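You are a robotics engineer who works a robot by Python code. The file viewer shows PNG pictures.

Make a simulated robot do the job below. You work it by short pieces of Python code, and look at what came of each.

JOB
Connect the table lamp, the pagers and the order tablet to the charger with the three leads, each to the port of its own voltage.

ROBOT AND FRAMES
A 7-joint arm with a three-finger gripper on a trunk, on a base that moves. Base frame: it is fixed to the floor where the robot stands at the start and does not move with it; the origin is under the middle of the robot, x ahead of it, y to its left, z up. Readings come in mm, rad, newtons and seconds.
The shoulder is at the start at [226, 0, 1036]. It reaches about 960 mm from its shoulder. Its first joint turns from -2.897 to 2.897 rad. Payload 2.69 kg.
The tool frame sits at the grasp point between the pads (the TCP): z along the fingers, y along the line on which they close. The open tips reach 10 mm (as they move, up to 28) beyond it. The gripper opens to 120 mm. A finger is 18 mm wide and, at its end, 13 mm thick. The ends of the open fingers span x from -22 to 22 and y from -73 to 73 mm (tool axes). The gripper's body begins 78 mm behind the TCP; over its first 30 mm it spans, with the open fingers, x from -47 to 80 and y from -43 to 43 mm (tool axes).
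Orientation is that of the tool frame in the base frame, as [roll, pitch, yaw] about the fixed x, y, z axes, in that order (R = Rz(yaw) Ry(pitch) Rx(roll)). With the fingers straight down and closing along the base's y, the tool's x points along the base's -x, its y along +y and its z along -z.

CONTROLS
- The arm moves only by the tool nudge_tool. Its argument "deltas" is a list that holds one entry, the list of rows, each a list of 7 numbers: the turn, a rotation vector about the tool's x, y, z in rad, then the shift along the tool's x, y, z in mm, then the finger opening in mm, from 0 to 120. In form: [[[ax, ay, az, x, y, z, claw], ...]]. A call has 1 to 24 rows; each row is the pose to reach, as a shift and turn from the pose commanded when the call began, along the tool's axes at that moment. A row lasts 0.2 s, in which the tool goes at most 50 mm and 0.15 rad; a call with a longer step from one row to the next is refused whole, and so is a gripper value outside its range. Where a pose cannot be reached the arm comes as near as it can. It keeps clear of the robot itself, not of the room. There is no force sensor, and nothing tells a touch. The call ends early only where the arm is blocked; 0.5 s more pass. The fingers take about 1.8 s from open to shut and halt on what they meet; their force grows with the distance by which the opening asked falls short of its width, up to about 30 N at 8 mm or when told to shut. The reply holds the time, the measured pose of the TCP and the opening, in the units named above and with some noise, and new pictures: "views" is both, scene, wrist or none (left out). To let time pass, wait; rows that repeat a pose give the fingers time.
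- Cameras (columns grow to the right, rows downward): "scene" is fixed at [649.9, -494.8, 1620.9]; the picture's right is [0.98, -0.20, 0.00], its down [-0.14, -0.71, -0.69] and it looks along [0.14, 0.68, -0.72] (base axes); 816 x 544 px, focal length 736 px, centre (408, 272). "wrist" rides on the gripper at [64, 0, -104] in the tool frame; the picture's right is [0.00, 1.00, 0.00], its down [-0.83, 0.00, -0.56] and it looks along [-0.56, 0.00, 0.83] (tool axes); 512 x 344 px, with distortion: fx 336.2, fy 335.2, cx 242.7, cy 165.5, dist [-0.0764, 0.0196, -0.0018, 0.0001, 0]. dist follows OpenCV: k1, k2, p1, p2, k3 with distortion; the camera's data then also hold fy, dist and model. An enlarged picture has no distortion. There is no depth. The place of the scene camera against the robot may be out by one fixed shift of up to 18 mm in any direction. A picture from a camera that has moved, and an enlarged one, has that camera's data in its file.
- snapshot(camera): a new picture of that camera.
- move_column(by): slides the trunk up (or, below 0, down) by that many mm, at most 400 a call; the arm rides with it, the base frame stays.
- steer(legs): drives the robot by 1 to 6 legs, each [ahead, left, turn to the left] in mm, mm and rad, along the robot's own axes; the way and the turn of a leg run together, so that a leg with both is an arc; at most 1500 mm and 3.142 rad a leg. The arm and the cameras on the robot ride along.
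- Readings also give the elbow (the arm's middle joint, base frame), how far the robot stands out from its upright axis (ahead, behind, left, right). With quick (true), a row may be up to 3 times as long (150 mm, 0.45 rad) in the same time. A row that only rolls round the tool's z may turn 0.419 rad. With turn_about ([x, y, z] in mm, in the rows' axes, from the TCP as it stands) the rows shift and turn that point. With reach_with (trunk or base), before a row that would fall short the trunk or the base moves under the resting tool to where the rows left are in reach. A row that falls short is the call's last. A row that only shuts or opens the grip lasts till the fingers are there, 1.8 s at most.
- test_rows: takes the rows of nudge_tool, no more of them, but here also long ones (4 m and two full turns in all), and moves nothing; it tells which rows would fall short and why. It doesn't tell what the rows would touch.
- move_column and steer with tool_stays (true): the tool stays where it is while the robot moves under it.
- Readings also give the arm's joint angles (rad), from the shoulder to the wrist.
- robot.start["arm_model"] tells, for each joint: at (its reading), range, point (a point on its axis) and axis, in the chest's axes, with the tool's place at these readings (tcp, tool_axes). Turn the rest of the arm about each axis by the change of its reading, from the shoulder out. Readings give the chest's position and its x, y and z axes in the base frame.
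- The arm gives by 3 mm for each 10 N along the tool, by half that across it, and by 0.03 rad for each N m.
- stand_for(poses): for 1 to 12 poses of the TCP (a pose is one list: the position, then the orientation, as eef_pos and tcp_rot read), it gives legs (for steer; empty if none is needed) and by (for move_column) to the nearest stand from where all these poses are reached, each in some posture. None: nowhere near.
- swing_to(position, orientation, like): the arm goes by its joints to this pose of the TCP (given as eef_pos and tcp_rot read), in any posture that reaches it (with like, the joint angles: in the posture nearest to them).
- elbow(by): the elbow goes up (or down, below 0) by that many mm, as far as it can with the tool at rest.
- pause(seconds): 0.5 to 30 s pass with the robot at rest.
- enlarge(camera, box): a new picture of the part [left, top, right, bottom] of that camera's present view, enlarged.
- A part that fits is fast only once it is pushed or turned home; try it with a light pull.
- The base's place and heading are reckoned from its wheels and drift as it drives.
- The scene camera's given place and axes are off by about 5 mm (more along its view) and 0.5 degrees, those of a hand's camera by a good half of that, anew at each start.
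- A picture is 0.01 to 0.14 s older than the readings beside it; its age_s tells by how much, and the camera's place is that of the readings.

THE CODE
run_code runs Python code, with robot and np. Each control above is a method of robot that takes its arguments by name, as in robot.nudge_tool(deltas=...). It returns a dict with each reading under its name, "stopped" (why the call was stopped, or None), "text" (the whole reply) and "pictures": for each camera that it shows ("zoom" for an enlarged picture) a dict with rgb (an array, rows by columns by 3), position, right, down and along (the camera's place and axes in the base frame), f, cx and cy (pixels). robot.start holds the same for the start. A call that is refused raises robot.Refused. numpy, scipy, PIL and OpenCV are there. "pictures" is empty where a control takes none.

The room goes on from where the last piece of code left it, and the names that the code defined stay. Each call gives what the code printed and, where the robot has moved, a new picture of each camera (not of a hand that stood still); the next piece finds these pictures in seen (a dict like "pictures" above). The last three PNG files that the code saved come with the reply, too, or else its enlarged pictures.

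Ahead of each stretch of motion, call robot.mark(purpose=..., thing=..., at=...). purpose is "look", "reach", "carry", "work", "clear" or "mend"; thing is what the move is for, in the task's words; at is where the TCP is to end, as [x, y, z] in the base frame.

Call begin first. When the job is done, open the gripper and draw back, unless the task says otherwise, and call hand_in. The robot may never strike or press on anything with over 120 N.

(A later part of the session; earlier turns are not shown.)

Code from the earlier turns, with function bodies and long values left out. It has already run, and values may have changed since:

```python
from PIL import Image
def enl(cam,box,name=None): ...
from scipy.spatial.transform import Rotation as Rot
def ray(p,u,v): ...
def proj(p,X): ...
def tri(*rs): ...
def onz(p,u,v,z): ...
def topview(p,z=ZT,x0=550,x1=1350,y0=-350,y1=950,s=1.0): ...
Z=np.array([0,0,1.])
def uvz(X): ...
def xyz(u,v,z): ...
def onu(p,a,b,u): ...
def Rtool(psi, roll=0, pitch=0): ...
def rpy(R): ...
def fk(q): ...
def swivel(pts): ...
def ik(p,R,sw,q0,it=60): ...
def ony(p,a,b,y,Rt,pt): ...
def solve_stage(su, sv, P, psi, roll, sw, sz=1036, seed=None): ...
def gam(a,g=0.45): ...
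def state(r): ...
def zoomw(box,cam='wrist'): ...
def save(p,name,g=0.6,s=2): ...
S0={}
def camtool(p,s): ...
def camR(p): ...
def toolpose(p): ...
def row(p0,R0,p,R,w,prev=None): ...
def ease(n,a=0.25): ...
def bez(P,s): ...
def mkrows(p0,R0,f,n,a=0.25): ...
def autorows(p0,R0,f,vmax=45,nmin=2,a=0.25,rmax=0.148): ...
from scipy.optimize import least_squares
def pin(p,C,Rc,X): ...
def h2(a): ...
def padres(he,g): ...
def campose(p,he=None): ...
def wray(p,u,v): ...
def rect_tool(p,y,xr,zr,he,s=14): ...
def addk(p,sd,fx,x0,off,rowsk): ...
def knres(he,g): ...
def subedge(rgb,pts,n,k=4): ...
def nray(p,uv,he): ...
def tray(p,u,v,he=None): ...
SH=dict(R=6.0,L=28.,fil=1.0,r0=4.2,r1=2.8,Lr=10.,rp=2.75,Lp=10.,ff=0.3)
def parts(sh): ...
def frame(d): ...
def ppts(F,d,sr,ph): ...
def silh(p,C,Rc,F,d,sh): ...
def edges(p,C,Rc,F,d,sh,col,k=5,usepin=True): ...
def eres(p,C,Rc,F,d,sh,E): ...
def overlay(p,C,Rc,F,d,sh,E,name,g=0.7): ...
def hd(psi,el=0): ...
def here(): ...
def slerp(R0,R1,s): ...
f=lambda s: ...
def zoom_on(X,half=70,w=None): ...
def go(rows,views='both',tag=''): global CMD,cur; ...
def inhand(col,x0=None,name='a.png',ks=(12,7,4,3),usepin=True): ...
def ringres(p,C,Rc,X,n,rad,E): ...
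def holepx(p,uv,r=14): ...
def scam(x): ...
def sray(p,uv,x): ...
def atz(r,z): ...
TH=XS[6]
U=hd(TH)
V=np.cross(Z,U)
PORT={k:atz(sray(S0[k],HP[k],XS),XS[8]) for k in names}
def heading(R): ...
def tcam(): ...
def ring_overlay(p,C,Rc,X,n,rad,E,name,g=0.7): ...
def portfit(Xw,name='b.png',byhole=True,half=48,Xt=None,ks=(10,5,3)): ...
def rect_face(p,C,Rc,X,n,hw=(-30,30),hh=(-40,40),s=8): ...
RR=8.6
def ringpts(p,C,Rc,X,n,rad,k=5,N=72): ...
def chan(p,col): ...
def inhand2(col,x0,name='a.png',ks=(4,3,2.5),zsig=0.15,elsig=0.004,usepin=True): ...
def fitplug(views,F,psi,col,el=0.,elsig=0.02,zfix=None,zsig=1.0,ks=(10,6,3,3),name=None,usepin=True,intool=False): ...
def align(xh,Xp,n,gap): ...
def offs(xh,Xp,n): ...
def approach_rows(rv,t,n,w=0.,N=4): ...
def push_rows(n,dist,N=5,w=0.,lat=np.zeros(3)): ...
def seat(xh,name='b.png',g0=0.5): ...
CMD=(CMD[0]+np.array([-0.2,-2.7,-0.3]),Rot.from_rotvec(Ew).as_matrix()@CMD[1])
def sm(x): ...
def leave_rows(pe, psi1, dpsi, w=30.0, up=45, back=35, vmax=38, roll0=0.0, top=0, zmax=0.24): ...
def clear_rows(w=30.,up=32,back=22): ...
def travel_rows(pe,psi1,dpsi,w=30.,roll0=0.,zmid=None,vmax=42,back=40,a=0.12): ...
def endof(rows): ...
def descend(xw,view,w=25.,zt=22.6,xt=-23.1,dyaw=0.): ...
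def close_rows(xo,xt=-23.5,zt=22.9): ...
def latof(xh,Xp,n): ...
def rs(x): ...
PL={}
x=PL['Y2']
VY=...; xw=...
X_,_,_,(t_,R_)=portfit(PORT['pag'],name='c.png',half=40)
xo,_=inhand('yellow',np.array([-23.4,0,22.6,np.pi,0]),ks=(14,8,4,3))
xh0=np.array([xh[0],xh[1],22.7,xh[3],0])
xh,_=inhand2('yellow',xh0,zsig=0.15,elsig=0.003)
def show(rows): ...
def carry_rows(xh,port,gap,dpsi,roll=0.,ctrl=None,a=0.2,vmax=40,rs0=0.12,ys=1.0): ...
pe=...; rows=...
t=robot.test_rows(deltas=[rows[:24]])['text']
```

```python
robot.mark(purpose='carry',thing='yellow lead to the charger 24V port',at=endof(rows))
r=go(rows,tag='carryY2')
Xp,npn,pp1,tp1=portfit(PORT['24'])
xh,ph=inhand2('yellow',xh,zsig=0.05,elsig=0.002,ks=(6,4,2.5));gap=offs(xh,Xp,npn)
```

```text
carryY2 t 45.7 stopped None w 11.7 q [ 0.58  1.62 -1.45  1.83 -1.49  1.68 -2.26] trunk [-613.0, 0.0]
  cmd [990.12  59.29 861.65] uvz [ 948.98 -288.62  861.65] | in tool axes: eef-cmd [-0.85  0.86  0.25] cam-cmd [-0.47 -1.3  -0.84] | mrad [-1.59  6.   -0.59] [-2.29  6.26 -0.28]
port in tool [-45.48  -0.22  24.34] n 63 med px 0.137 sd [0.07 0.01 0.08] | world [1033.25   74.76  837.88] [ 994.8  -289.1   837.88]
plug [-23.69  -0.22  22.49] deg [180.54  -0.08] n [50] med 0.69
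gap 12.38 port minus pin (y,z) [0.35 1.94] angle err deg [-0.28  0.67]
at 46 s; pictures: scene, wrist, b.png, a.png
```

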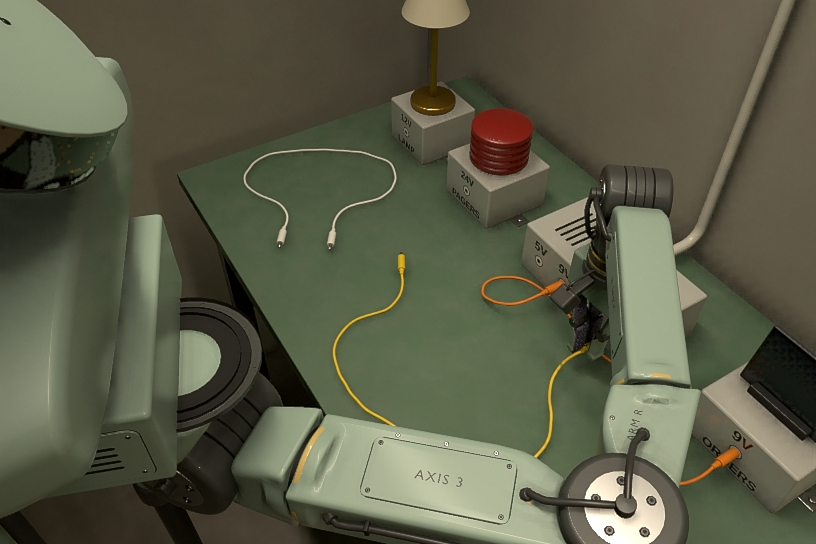

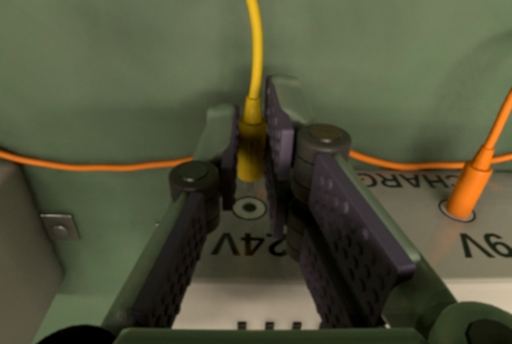

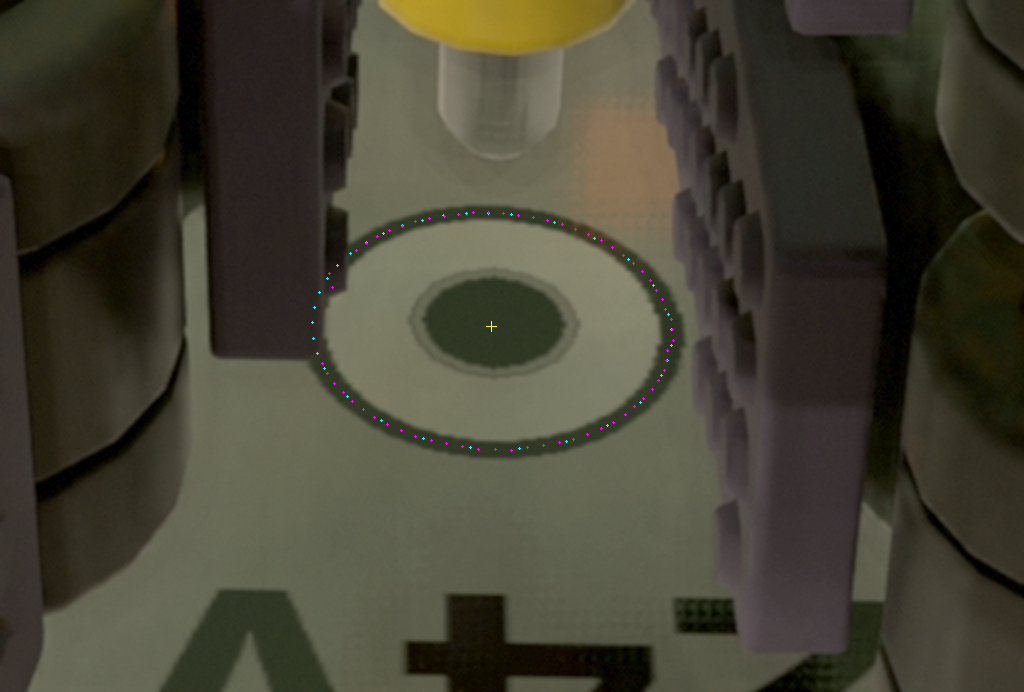

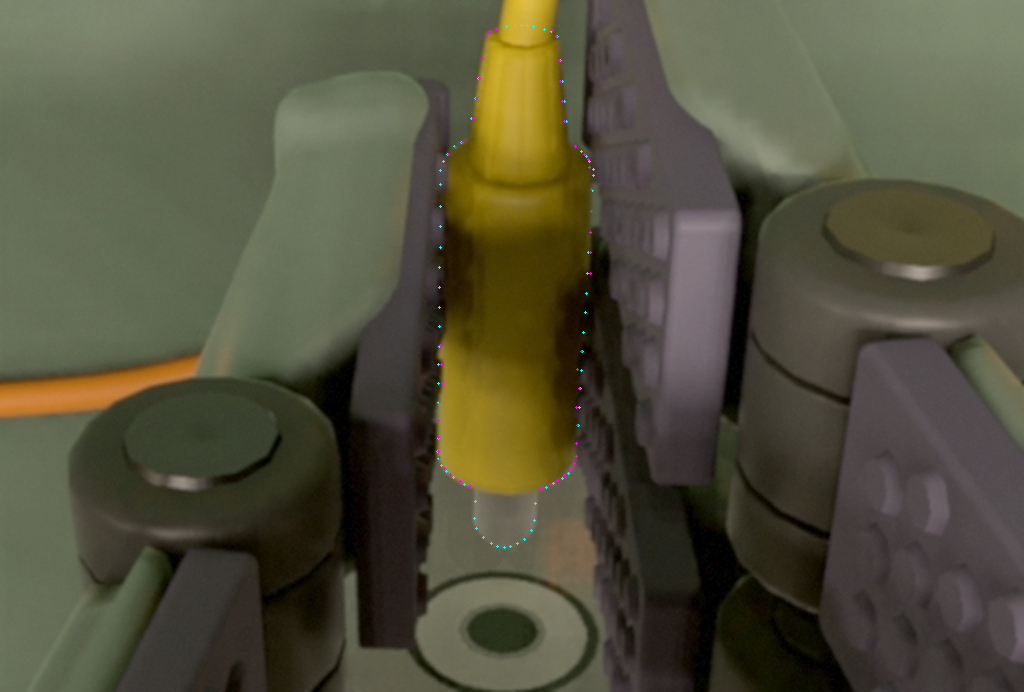

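```python
def insert_rows(xh,Xp,n,over=5.2,zb=-0.2):
    rv,t=align(xh,Xp+np.array([0,0,zb]),n,0.);g=t@n;lat=t-g*n;D=g+SH['Lp']+over
    pre=[(0.28*g,0.55),(0.62*g,1),(0.93*g,1)];rest=np.linspace(0.93*g,D,6)[1:]
    return [[float(a) for a in np.r_[rv*k,n*d+lat*k,0.]] for d,k in pre+[(d,1) for d in rest]]
rows=insert_rows(xh,Xp,npn);print(np.array(rows))
robot.mark(purpose='work',thing='yellow plug into the charger 24V port',at=endof(rows))
r=go(rows,tag='pushY2')
xh,ph=inhand2('yellow',xh,zsig=0.05,elsig=0.002,usepin=False,ks=(8,4,2.5))
g,_=seat(xh)
```

```text
[[  0.    -0.     0.01  -3.45   0.33   1.03   0.  ]
 [  0.    -0.     0.01  -7.63   0.58   1.86   0.  ]
 [  0.    -0.     0.01 -11.43   0.5    1.83   0.  ]
 [  0.    -0.     0.01 -14.52   0.43   1.81   0.  ]
 [  0.    -0.     0.01 -17.62   0.37   1.79   0.  ]
 [  0.    -0.     0.01 -20.71   0.3    1.78   0.  ]
 [  0.    -0.     0.01 -23.8    0.24   1.76   0.  ]
 [  0.    -0.     0.01 -26.89   0.17   1.74   0.  ]]
pushY2 t 47.5 stopped None w 11.7 q [ 0.52  1.62 -1.46  1.74 -1.49  1.69 -2.29] trunk [-613.0, 0.0]
  cmd [1015.07   69.32  859.92] uvz [ 975.86 -287.88  859.92] | in tool axes: eef-cmd [ 5.76 -0.07 -2.21] cam-cmd [ 4.92  0.84 -2.16] | mrad [ 5.62 20.95 -6.37] [ 5.18 21.67 -5.12]
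plug [-24.08  -0.25  22.48] deg [180.75  -0.09] n [43] med 0.55
shoulder to face -0.00 mm 35 0.35
at 48 s; pictures: scene, wrist, a.png, b.png
```

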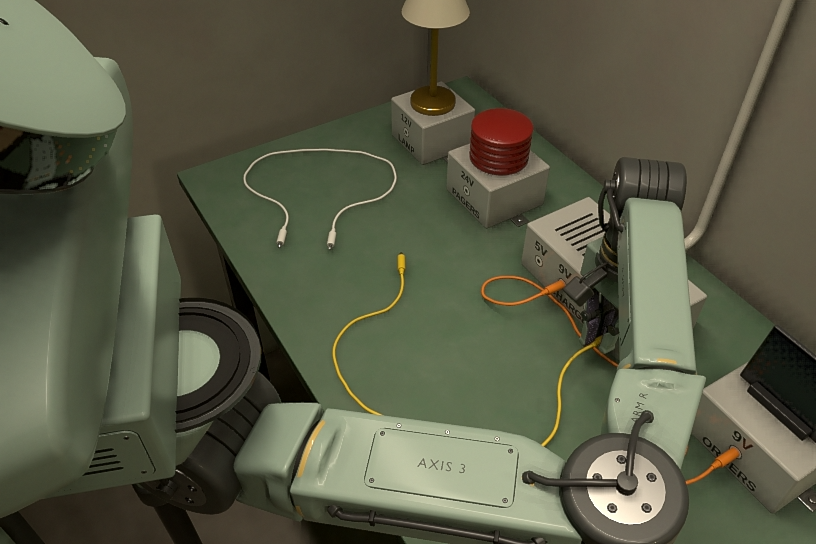

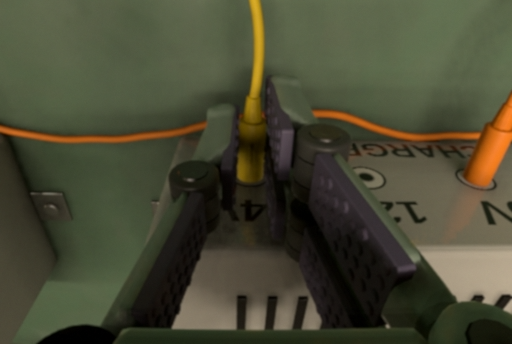

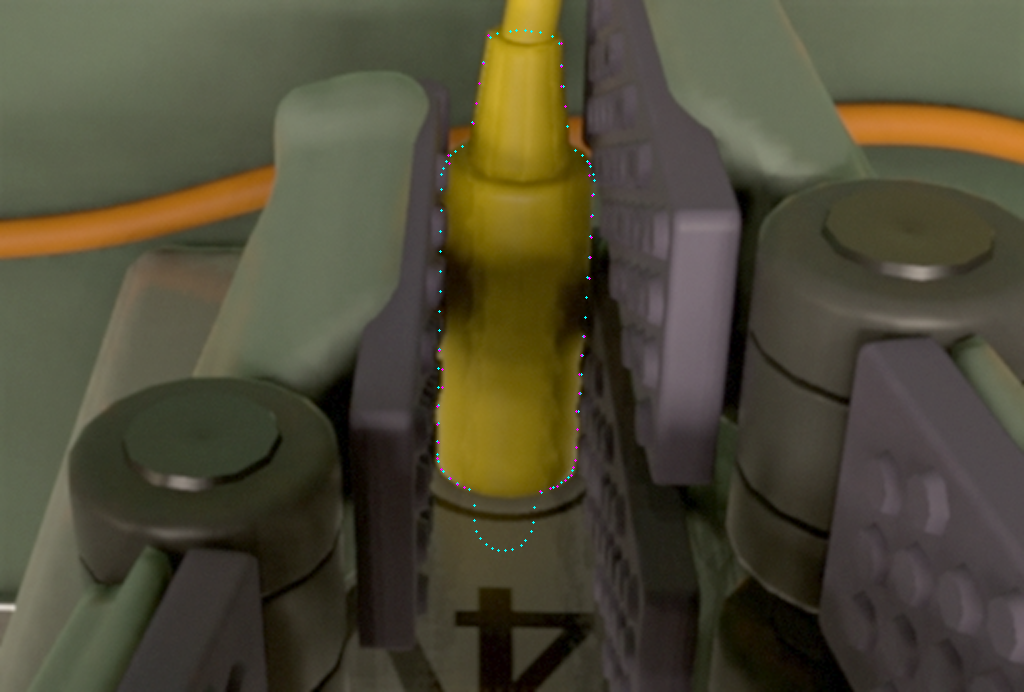

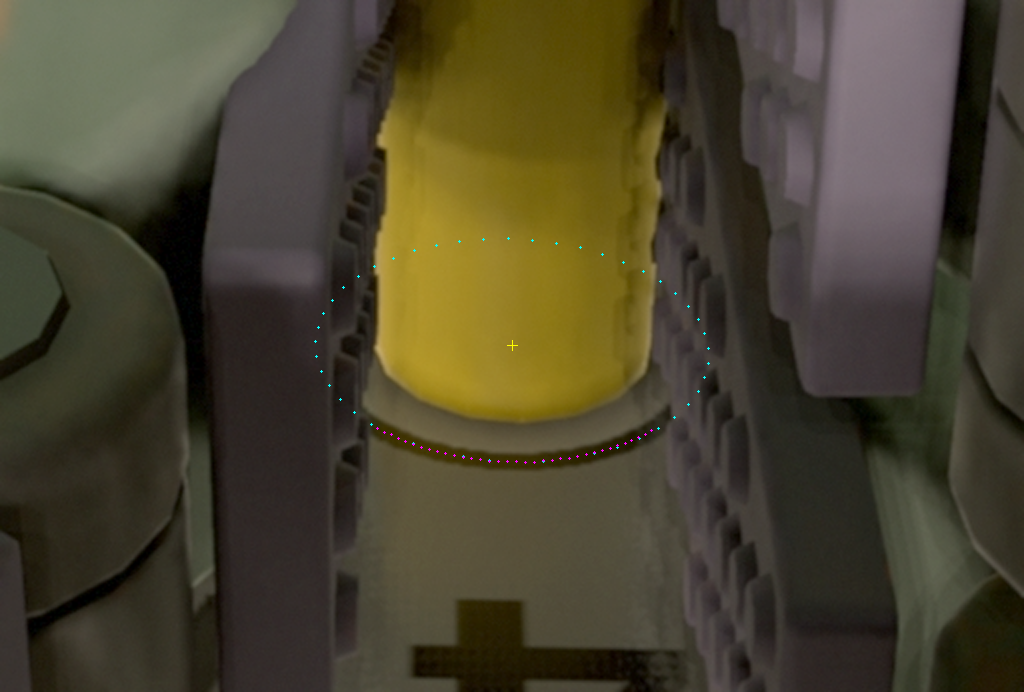

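```python
rows=push_rows(npn,-6.6,N=2)
robot.mark(purpose='work',thing='light pull on the yellow plug in the charger',at=endof(rows))
r=go(rows,tag='pullY2')
xh,ph=inhand2('yellow',xh,zsig=0.05,elsig=0.002,usepin=False,ks=(8,4,2.5),name=None)
g,_=seat(xh)
zz=zoomw([348,226,456,298],'scene');Image.fromarray(np.hstack([S0['Y1']['rgb'][:,200:620],zz['rgb'][:,200:620]])).save('c.png')
```

```text
pullY2 t 48.4 stopped None w 11.7 q [ 0.53  1.62 -1.46  1.75 -1.5   1.68 -2.28] trunk [-613.0, 0.0]
  cmd [1008.86   67.1   859.84] uvz [ 969.26 -287.8   859.84] | in tool axes: eef-cmd [-0.52 -0.19 -1.85] cam-cmd [-2.52  1.18 -0.79] | mrad [ 5.59  6.95 -3.33] [ 4.2   5.88 -3.04]
plug [-24.07  -0.23  22.48] deg [180.75  -0.1 ] n [45] med 0.63
shoulder to face 0.07 mm 35 0.33
at 48 s; pictures: scene, wrist, b.png, c.png
```

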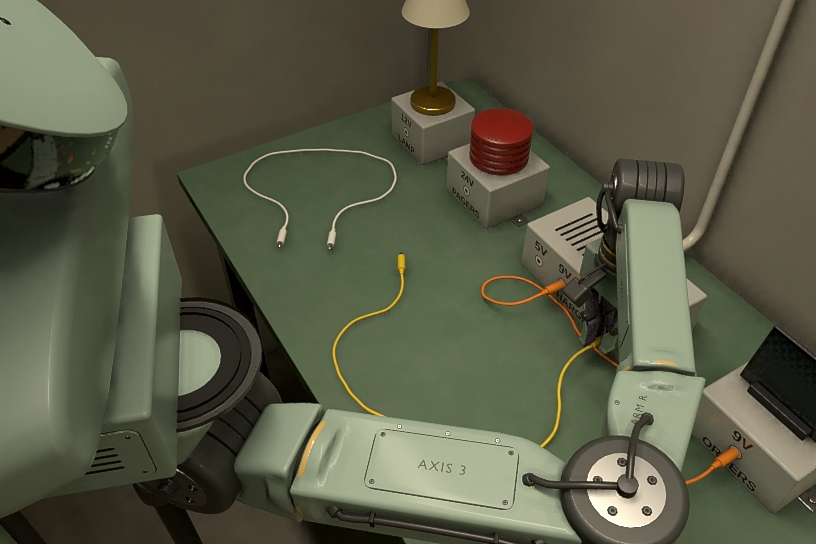

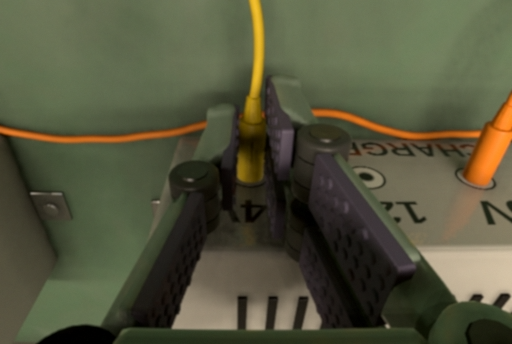

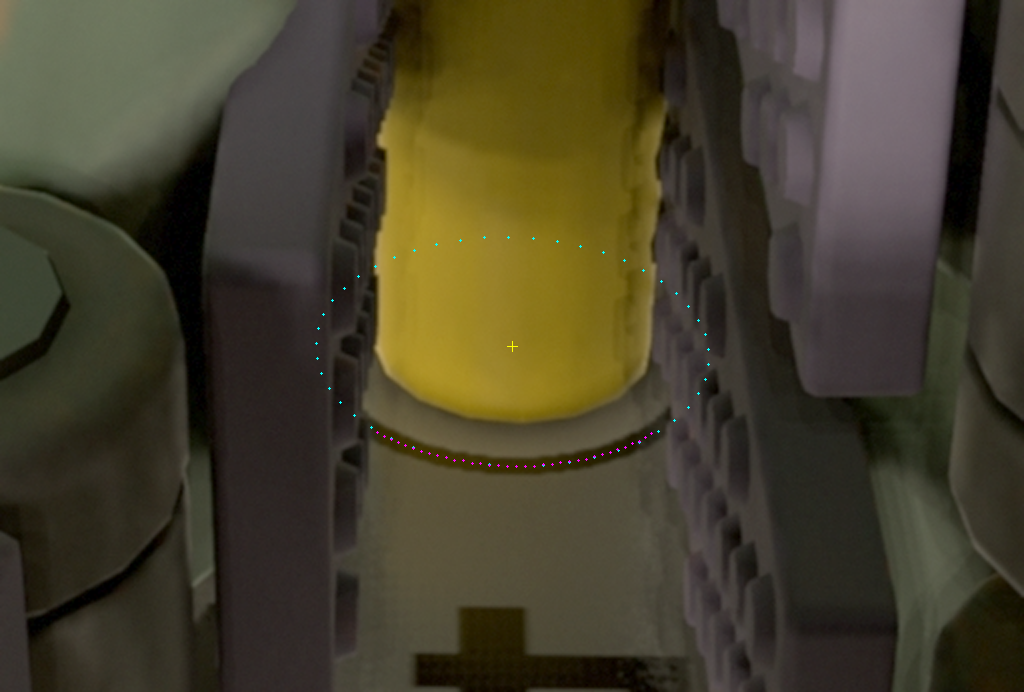

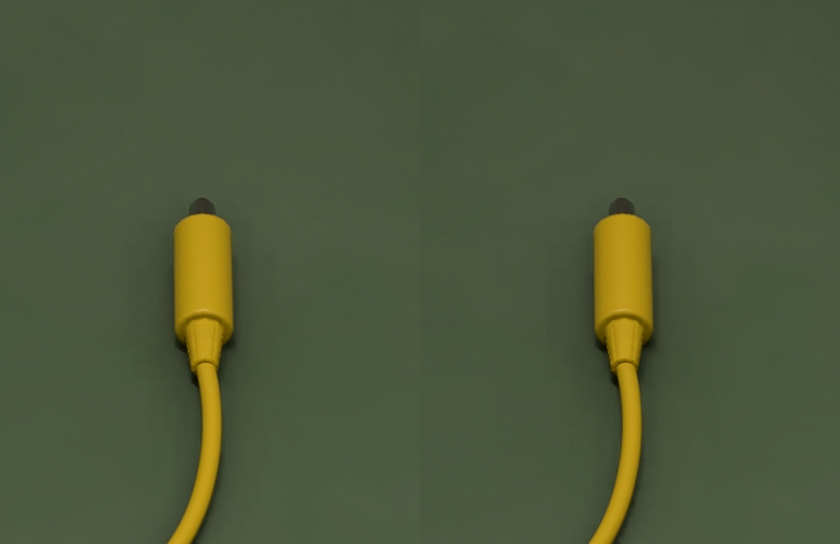

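```python
def freeseat(port,col,name='b.png',half=70):
    w=robot.snapshot(camera='wrist')['pictures']['wrist'];t,R=toolpose(w)
    p=zoom_on(port-U*12,half,w);C,Rc=campose(p)
    x=fitplug([p],port,TH,col,ks=(25,14,7,4,3),usepin=False,elsig=0.01)
    X=x[:3].copy()
    for kk in (10,5,3):
        E=ringpts(p,C,Rc,X,U,RR,kk,144)
        oo=least_squares(lambda y:np.r_[ringres(p,C,Rc,y,U,RR,E)/0.3,(y[2]-x[2])/0.01],X,loss='cauchy');X=oo.x
    print('free seat: ring minus shoulder (u,v,z)',uvz(X-x[:3]),len(E))
    ring_overlay(p,C,Rc,X,U,RR,E,name);return p
rows=clear_rows()
robot.mark(purpose='clear',thing='yellow plug in the charger',at=endof(rows))
r=go(rows,tag='clearY2')
_=freeseat(xyz(994.3,-288.5,838.8),'yellow','a.png');_=freeseat(PORT['9']+Z*-1,'orange','b.png')
```

```text
clearY2 t 50.1 stopped None w 30.4 q [ 0.57  1.66 -1.4   1.82 -1.44  1.71 -2.24] trunk [-613.0, 0.0]
  cmd [988.08  59.4  891.84] uvz [ 947.1  -287.81  891.84] | in tool axes: eef-cmd [-0.78  0.57 -1.35] cam-cmd [-1.9  -0.17 -2.59] | mrad [ 0.58  1.96 -3.31] [-0.31  1.17 -1.46]
plug [1032.54   76.    839.84] deg [19.91  1.04] n [56] med 0.4
free seat: ring minus shoulder (u,v,z) [ 0.95 -0.05 -1.13] 107
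plug [994.85 177.47 840.36] deg [20.71 -0.44] n [58] med 0.38
free seat: ring minus shoulder (u,v,z) [-0.04 -0.11 -0.  ] 108
at 50 s; pictures: scene, wrist, a.png, b.png
```

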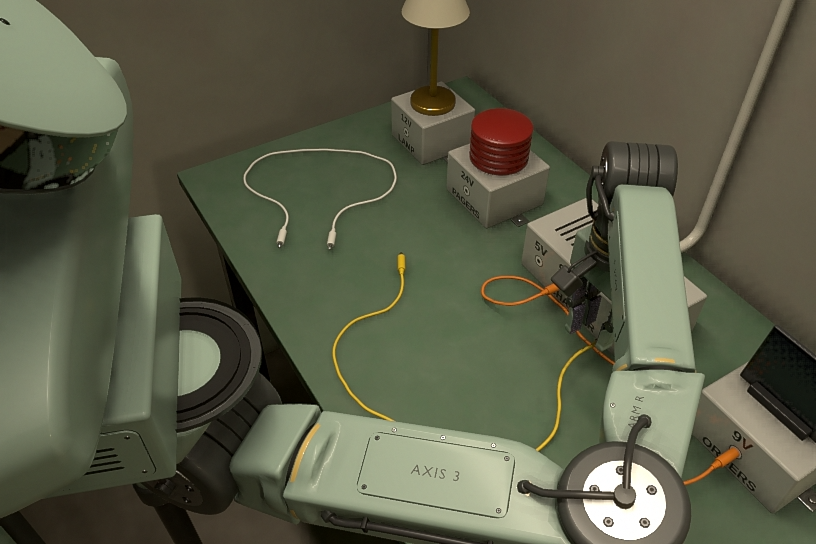

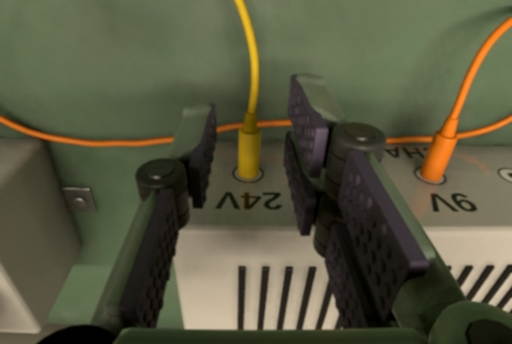

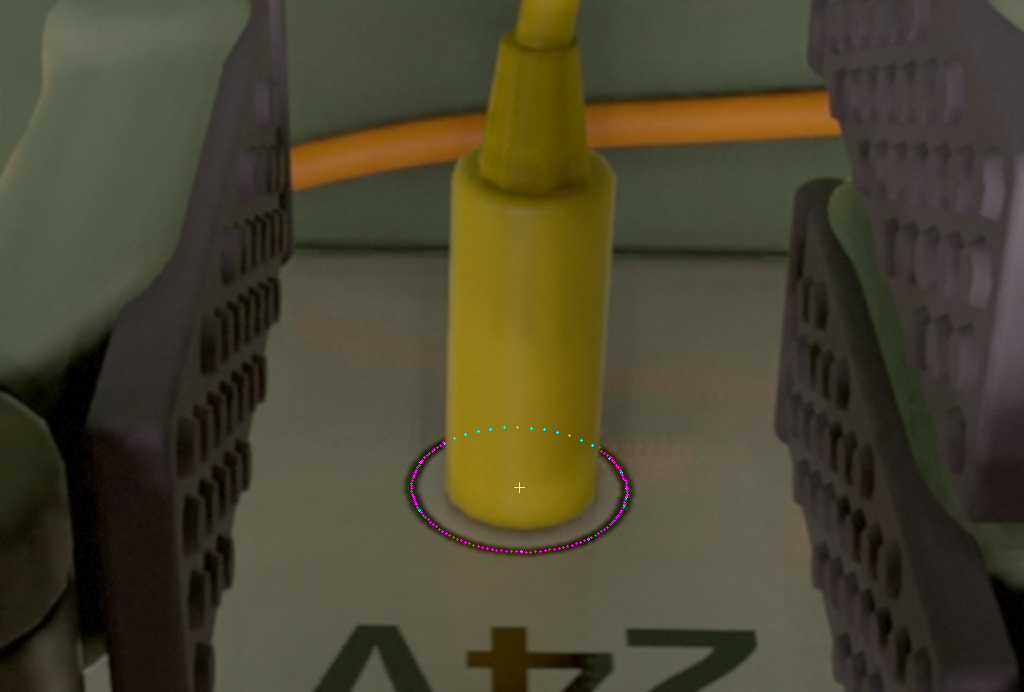

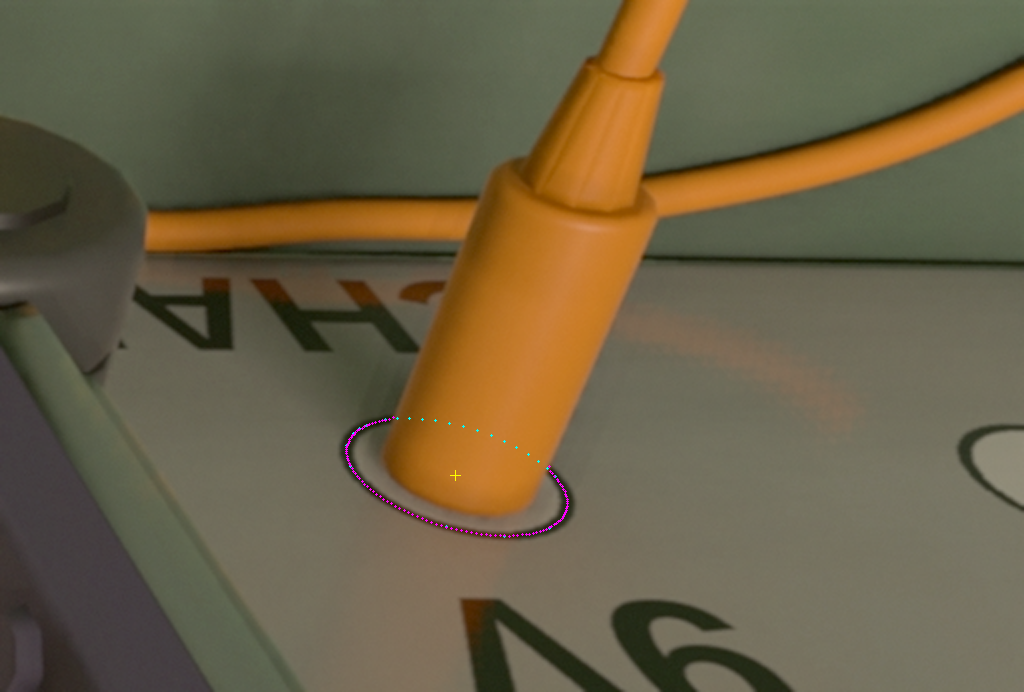

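```python
x=PL['Y1'];pe=x[:3]-23.6*hd(x[3]);pe[2]=856
rows=travel_rows(pe,x[3],1.0,a=0.25,zmid=915,back=60,vmax=46);show(rows);t=robot.test_rows(deltas=[rows])['text'];print(t)
if t.startswith('every'):
    robot.mark(purpose='reach',thing='yellow lead, second plug',at=endof(rows))
    r=go(rows,tag='hoverY1')
    VY=zoom_on(x[:3]-14*hd(x[3]),75);xw=fitplug([VY],x[:3],x[3],'yellow',ks=(25,14,6,3,3),name='a.png')
```

```text
[[ 941.  930.  912.  896.  880.  866.  854.  844.  837.  832.  831.  831.]
 [-287. -280. -259. -227. -188. -145. -103.  -64.  -32.  -10.   -4.   -3.]
 [ 894.  898.  903.  905.  906.  905.  901.  894.  884.  872.  861.  856.]]
every row is in reach
hoverY1 t 52.9 stopped None w 30.4 q [-0.03  1.64 -1.47  1.93 -1.46  1.64 -2.59] trunk [-613.0, 0.0]
  cmd [779.87 286.12 856.  ] uvz [830.7   -2.84 856.  ] | in tool axes: eef-cmd [ 0.95  0.12 -1.1 ] cam-cmd [-0.12 -1.42 -2.67] | mrad [-4.59  1.    1.2 ] [-4.85 -1.09  0.79]
plug [784.4  308.27 806.17] deg [80.31  1.89] n [63] med 0.37
at 53 s; pictures: scene, wrist, a.png
```

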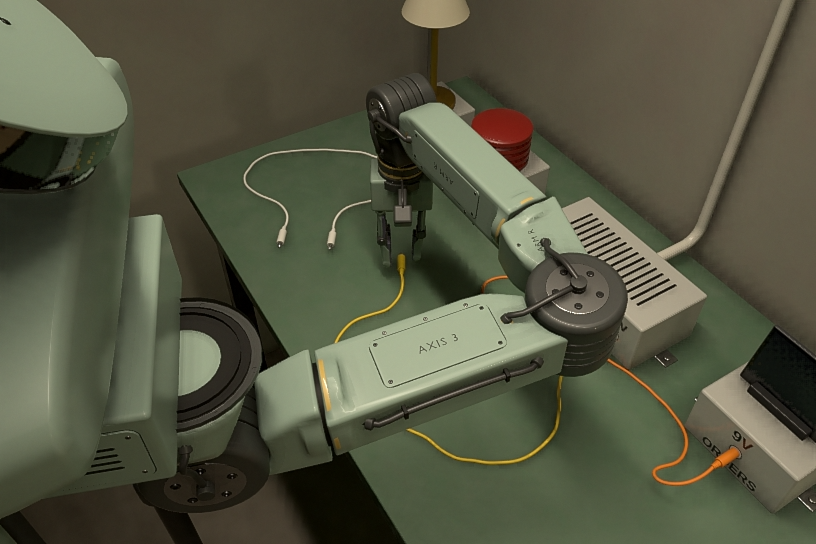

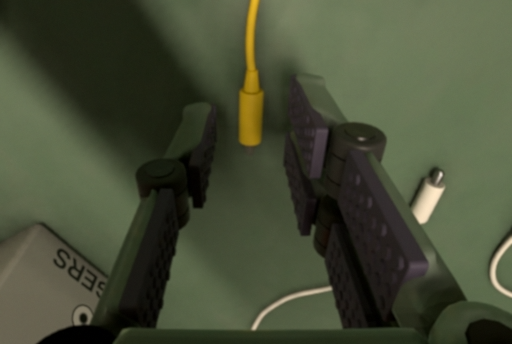

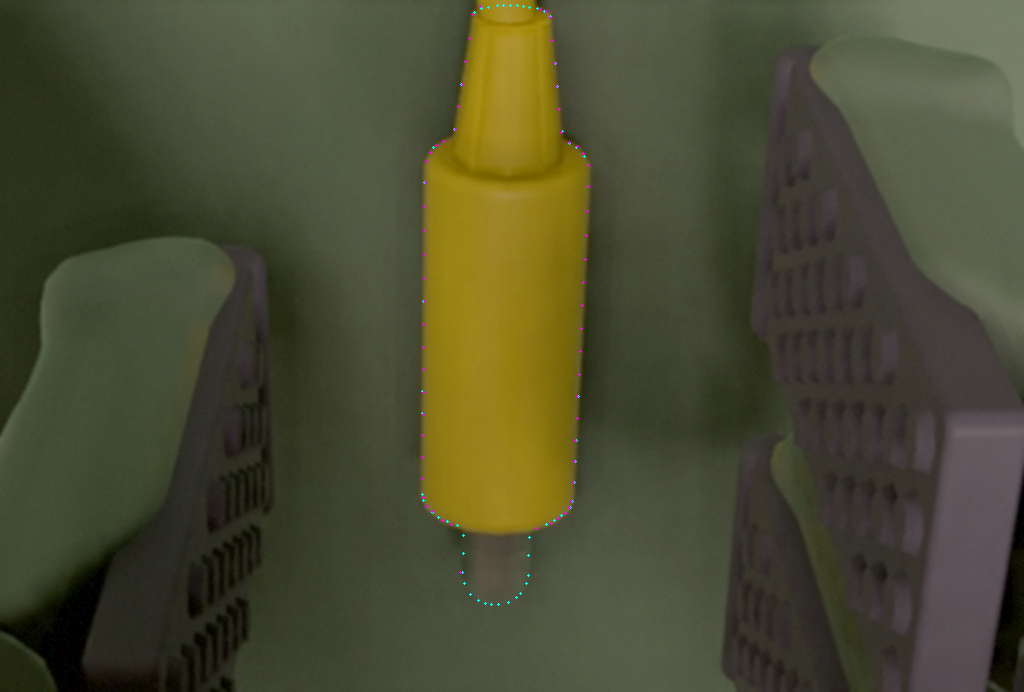

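```python
xw=fitplug([VY],xw[:3],xw[3],'yellow',ks=(4,3,3),elsig=0.004)
rows=descend(xw,VY,xt=-24.1,zt=22.4);print(rows[-1])
robot.mark(purpose='reach',thing='yellow lead, second plug',at=endof(rows))
r=go(rows,tag='downY1')
xo,po=inhand('yellow',np.array([-23.4,0,22.6,np.pi,0]),ks=(14,8,4,3))
xo2=fitplug([po],xo[:3],xo[3],'yellow',ks=(4,3),elsig=0.004,intool=True)
```

```text
plug [784.39 308.13 806.21] deg [80.35  0.18] n [63] med 0.48
plug in tool [-22.27   0.28  52.48]
[0.004723655826874538, 3.252965440709217e-05, 0.0055848012151569265, 1.8329240235347406, 0.5169621937181419, 30.083589039562867, 25.0]
downY1 t 54.0 stopped None w 24.3 q [-0.02  1.6  -1.52  1.94 -1.52  1.61 -2.58] trunk [-613.0, 0.0]
  cmd [779.06 284.4  825.92] uvz [829.34  -4.18 825.92] | in tool axes: eef-cmd [ 0.37  0.4  -2.79] cam-cmd [-1.82 -2.42 -3.14] | mrad [-9.31  0.98 -4.39] [-8.48 -1.17 -4.21]
plug [-23.83   0.33  23.74] deg [180.5   -2.73] n [65] med 0.38
plug [-23.3    0.31  23.36] deg [180.39  -0.21] n [64] med 0.46
at 54 s; pictures: scene, wrist, a.png
```

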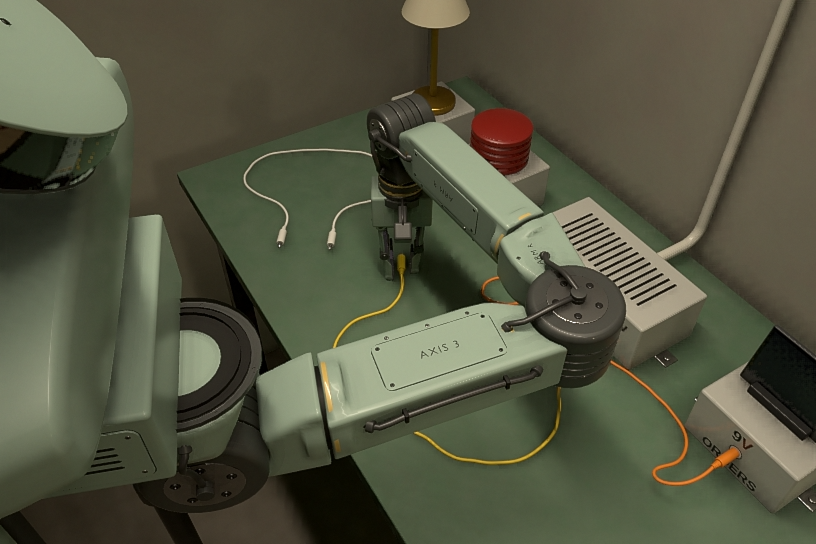

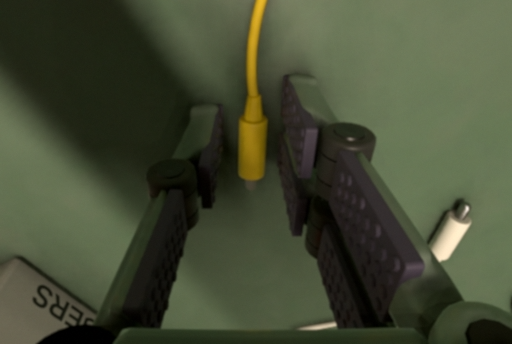

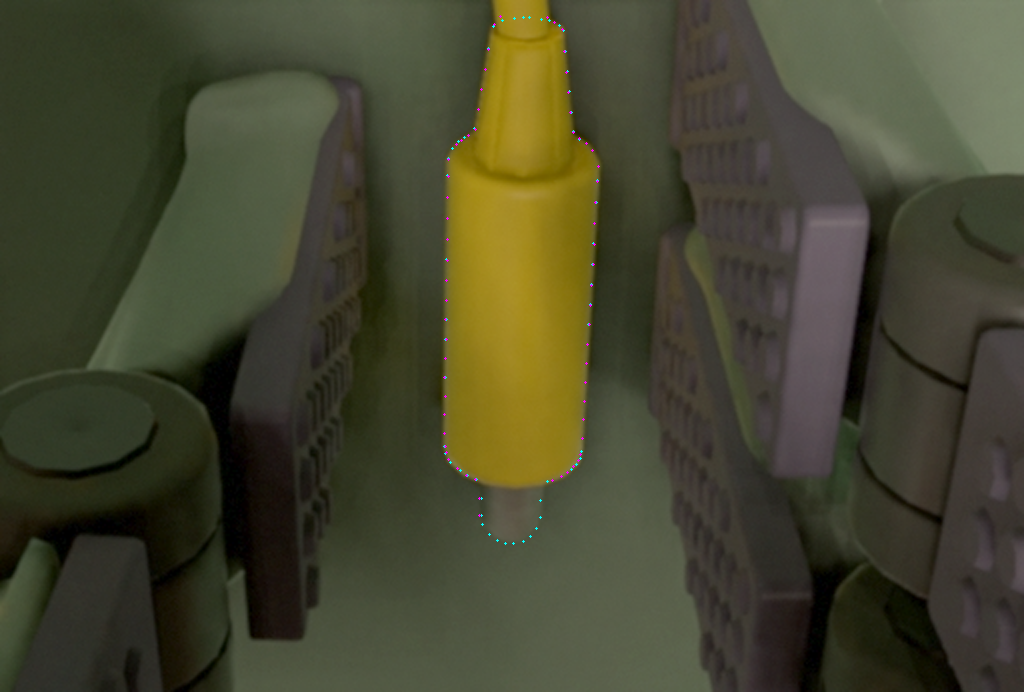

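```python
rows=close_rows(xo2,xt=-23.5,zt=22.8);print(rows)
robot.mark(purpose='reach',thing='yellow lead, second plug',at=endof(rows))
r=go(rows,tag='closeY1')
xh,_=inhand('yellow',np.array([-23.4,0,22.6,np.pi,0]),ks=(12,7,4,3),name=None)
xh0=np.array([xh[0],xh[1],22.4,xh[3],0]);xh,_=inhand2('yellow',xh0,zsig=0.15,elsig=0.003)
PORT['pag']=xyz(995.0,63.7,839.7)
rows,pe=carry_rows(xh,PORT['pag']+Z*-1.5,14,-1.0,roll=np.radians(45),ctrl=lambda p0,pe:[p0+Z*55,pe-U*70+Z*15],a=0.25,ys=1.15,rs0=0.15,vmax=30);show(rows)
t=robot.test_rows(deltas=[rows[:24]])['text'];print(len(rows),t)
```

```text
[[0, 0, 0, 0.19689186025991035, 0.3148238107024836, 0.5584970517443821, 20.0], [0, 0, 0, 0.19689186025991035, 0.3148238107024836, 0.5584970517443821, 0.0]]
closeY1 t 55.1 stopped None w 12.1 q [-0.02  1.6  -1.52  1.95 -1.52  1.61 -2.58] trunk [-613.0, 0.0]
  cmd [778.72 284.25 825.36] uvz [828.97  -4.19 825.36] | in tool axes: eef-cmd [ 0.58  0.12 -2.54] cam-cmd [-1.53  0.59 -3.44] | mrad [-4.13 -0.03 -3.39] [-5.33 -1.46 -3.93]
plug [-24.06  -0.24  22.78] deg [180.7   -3.13] n [57] med 0.53
plug [-23.42  -0.25  22.33] deg [180.53  -0.1 ] n [52] med 0.82
[[829. 830. 831. 834. 839. 846. 853. 862. 873. 884. 896. 910. 924. 936. 944. 948.]
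 [ -4.  -4.  -2.   1.   5.  10.  16.  22.  28.  33.  38.  43.  46.  47.  48.  48.]
 [829. 835. 842. 850. 857. 861. 864. 866. 866. 866. 864. 862. 859. 857. 855. 854.]]
16 every row is in reach
at 55 s; pictures: scene, wrist, a.png
```

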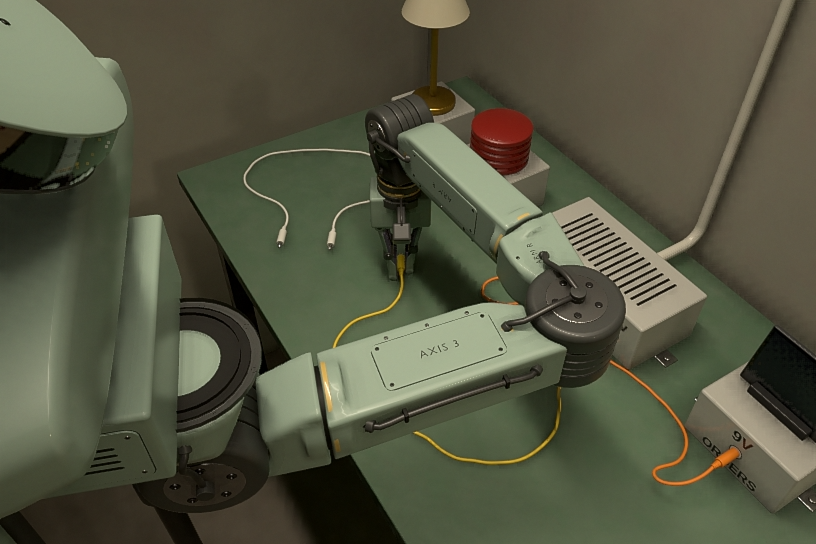

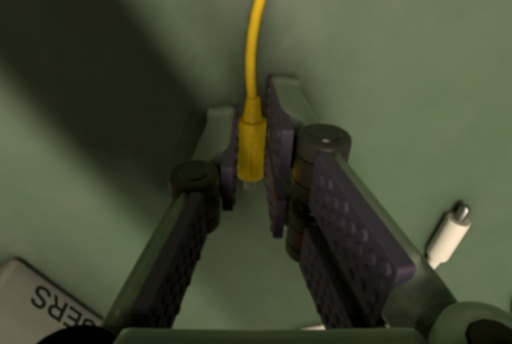

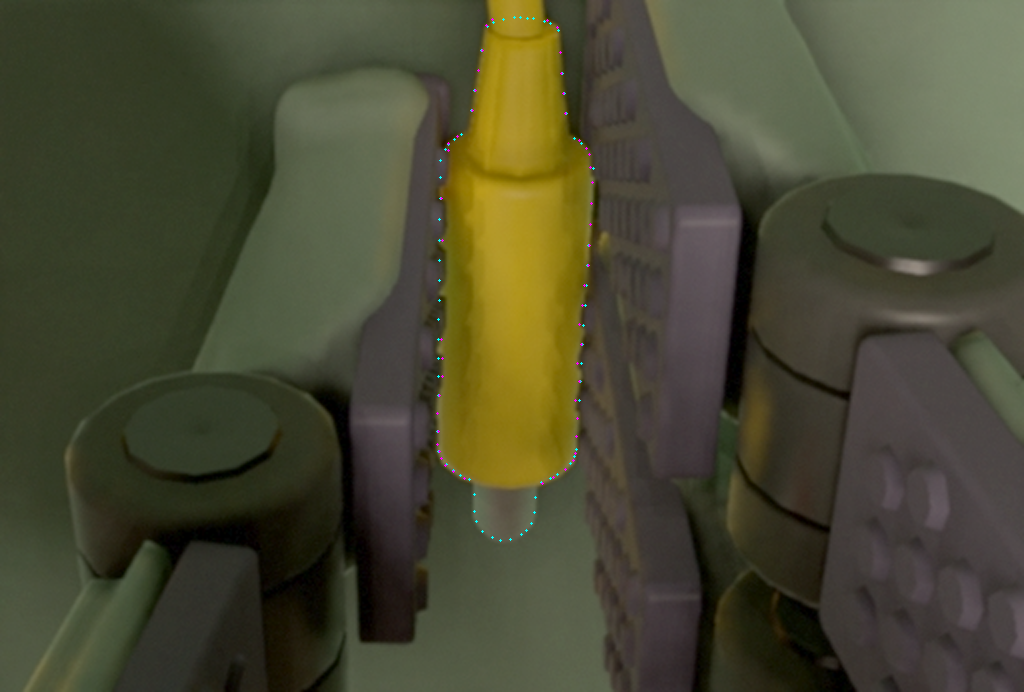

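```python
robot.mark(purpose='carry',thing='yellow lead to the pagers 24V port',at=endof(rows))
r=go(rows,tag='carryY1');print(r['elbow'])
Xp,npn,pp1,tp1=portfit(PORT['pag'])
xh,ph=inhand2('yellow',xh,zsig=0.05,elsig=0.002,ks=(6,4,2.5));gap=offs(xh,Xp,npn)
zs=zoomw([410,90,620,260],'scene');save(zs,'c.png',.8,1)
```

```text
carryY1 t 58.6 stopped None w 12.1 q [ 0.17  1.26 -1.34  1.75 -1.52  1.12 -2.05] trunk [-613.0, 0.0]
  cmd [872.45 374.38 853.82] uvz [948.18  47.74 853.82] | in tool axes: eef-cmd [0.89 0.62 0.2 ] cam-cmd [ 0.29  0.37 -1.42] | mrad [-2.33  3.21  0.77] [-2.99  2.01 -1.44]
[873.8, -125.6, 934.6]
port in tool [-45.39  -0.63  22.79] n 63 med px 0.255 sd [0.09 0.01 0.1 ] | world [909.21 404.81 839.22] [993.23  63.48 839.22]
plug [-23.43  -0.19  22.37] deg [180.56  -0.03] n [49] med 0.81
gap 12.57 port minus pin (y,z) [-0.08  0.45] angle err deg [-0.09  0.73]
at 59 s; pictures: scene, wrist, b.png, a.png, c.png
```

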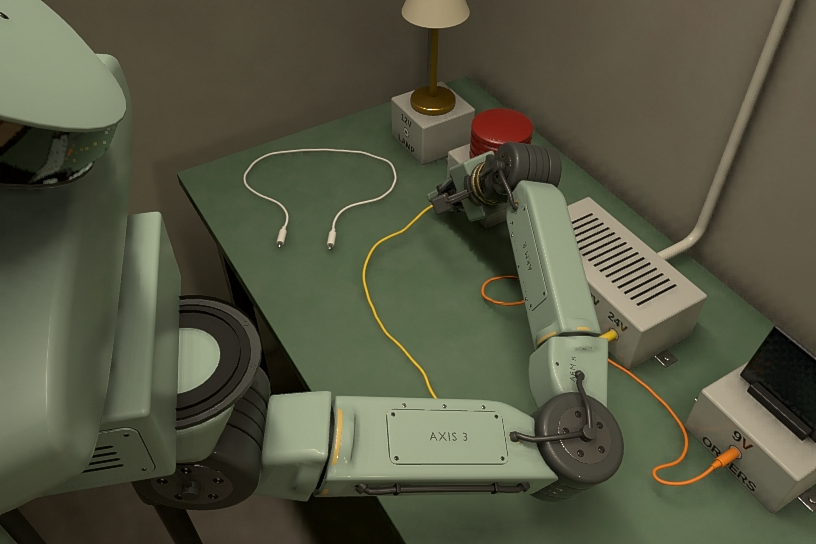

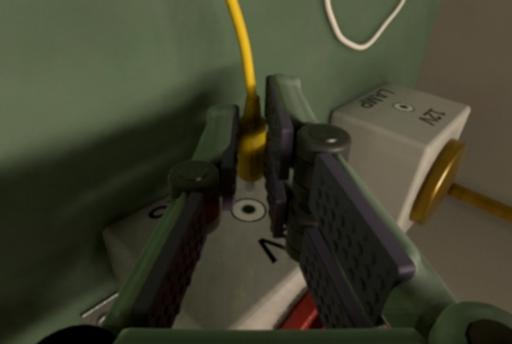

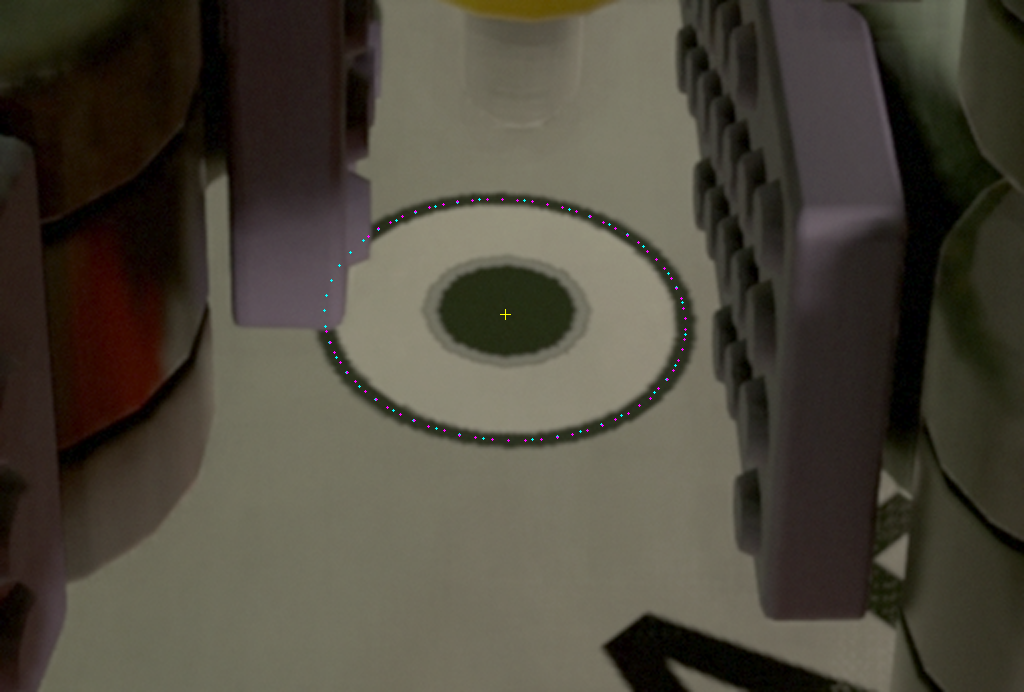

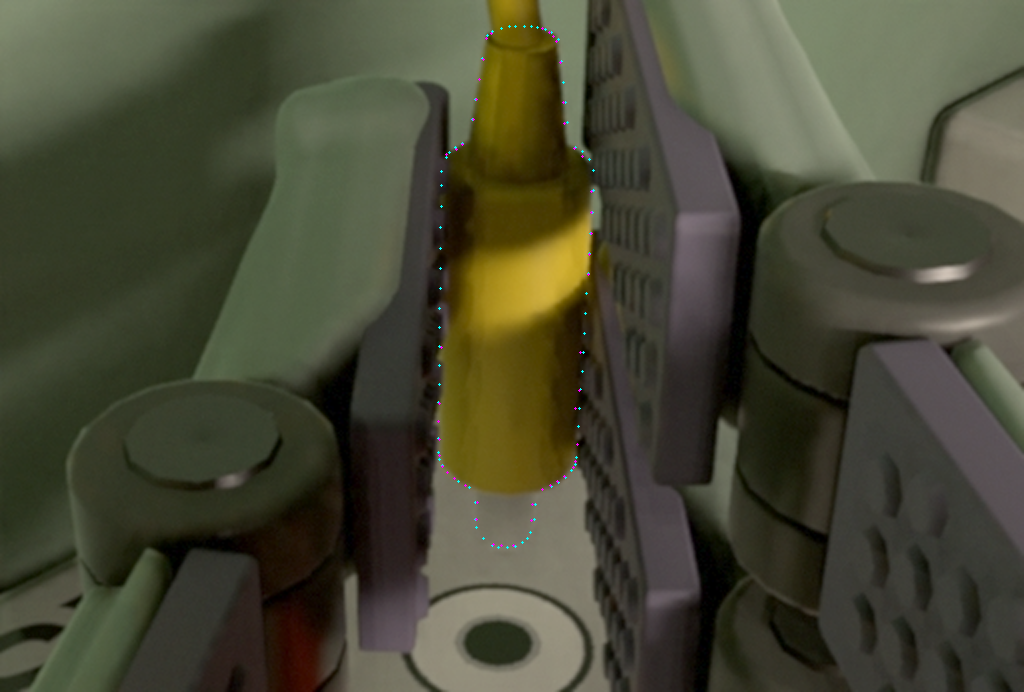

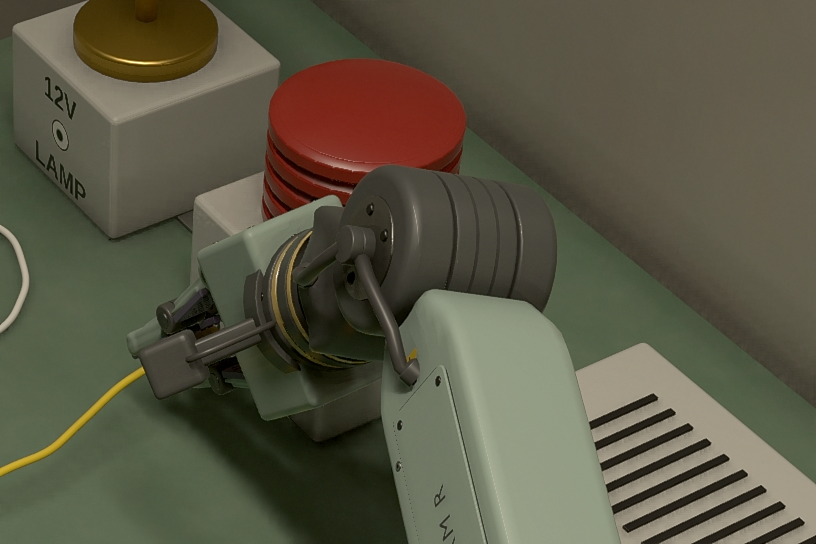

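```python
X_,_,_,(t_,R_)=portfit(PORT['lamp'],name='c.png',half=40);Plamp=t_+R_@X_
rows=insert_rows(xh,Xp,npn,zb=-0.3);print(rows[-1]);t=robot.test_rows(deltas=[rows])['text'];print(t)
robot.mark(purpose='work',thing='yellow plug into the pagers 24V port',at=endof(rows))
r=go(rows,tag='pushY1');print(r['elbow'])
xh,ph=inhand2('yellow',xh,zsig=0.05,elsig=0.002,usepin=False,ks=(8,4,2.5))
g,_=seat(xh)
```

```text
port in tool [-47.39 133.83 156.61] n 72 med px 0.213 sd [0.13 0.15 0.29] | world [842.05 582.24 840.24] [991.94 253.19 840.24]
[7.637932241481466e-06, -0.0015179655567562399, 0.012675519587234502, -27.13434947665124, -0.2673747119908942, 0.14672609160934294, 0.0]
every row is in reach
pushY1 t 60.4 stopped None w 12.1 q [ 0.13  1.27 -1.32  1.65 -1.48  1.14 -2.1 ] trunk [-613.0, 0.0]
  cmd [897.78 384.11 853.93] uvz [975.31  48.05 853.93] | in tool axes: eef-cmd [ 6.48  0.95 -1.75] cam-cmd [ 5.91 -0.95 -0.76] | mrad [-0.23 15.33 -1.3 ] [ 2.97 17.19 -1.08]
[876.4, -116.2, 940.7]
plug [-23.61  -0.23  22.36] deg [180.66  -0.07] n [48] med 0.67
shoulder to face -0.11 mm 35 0.2
at 60 s; pictures: scene, wrist, c.png, a.png, b.png
```

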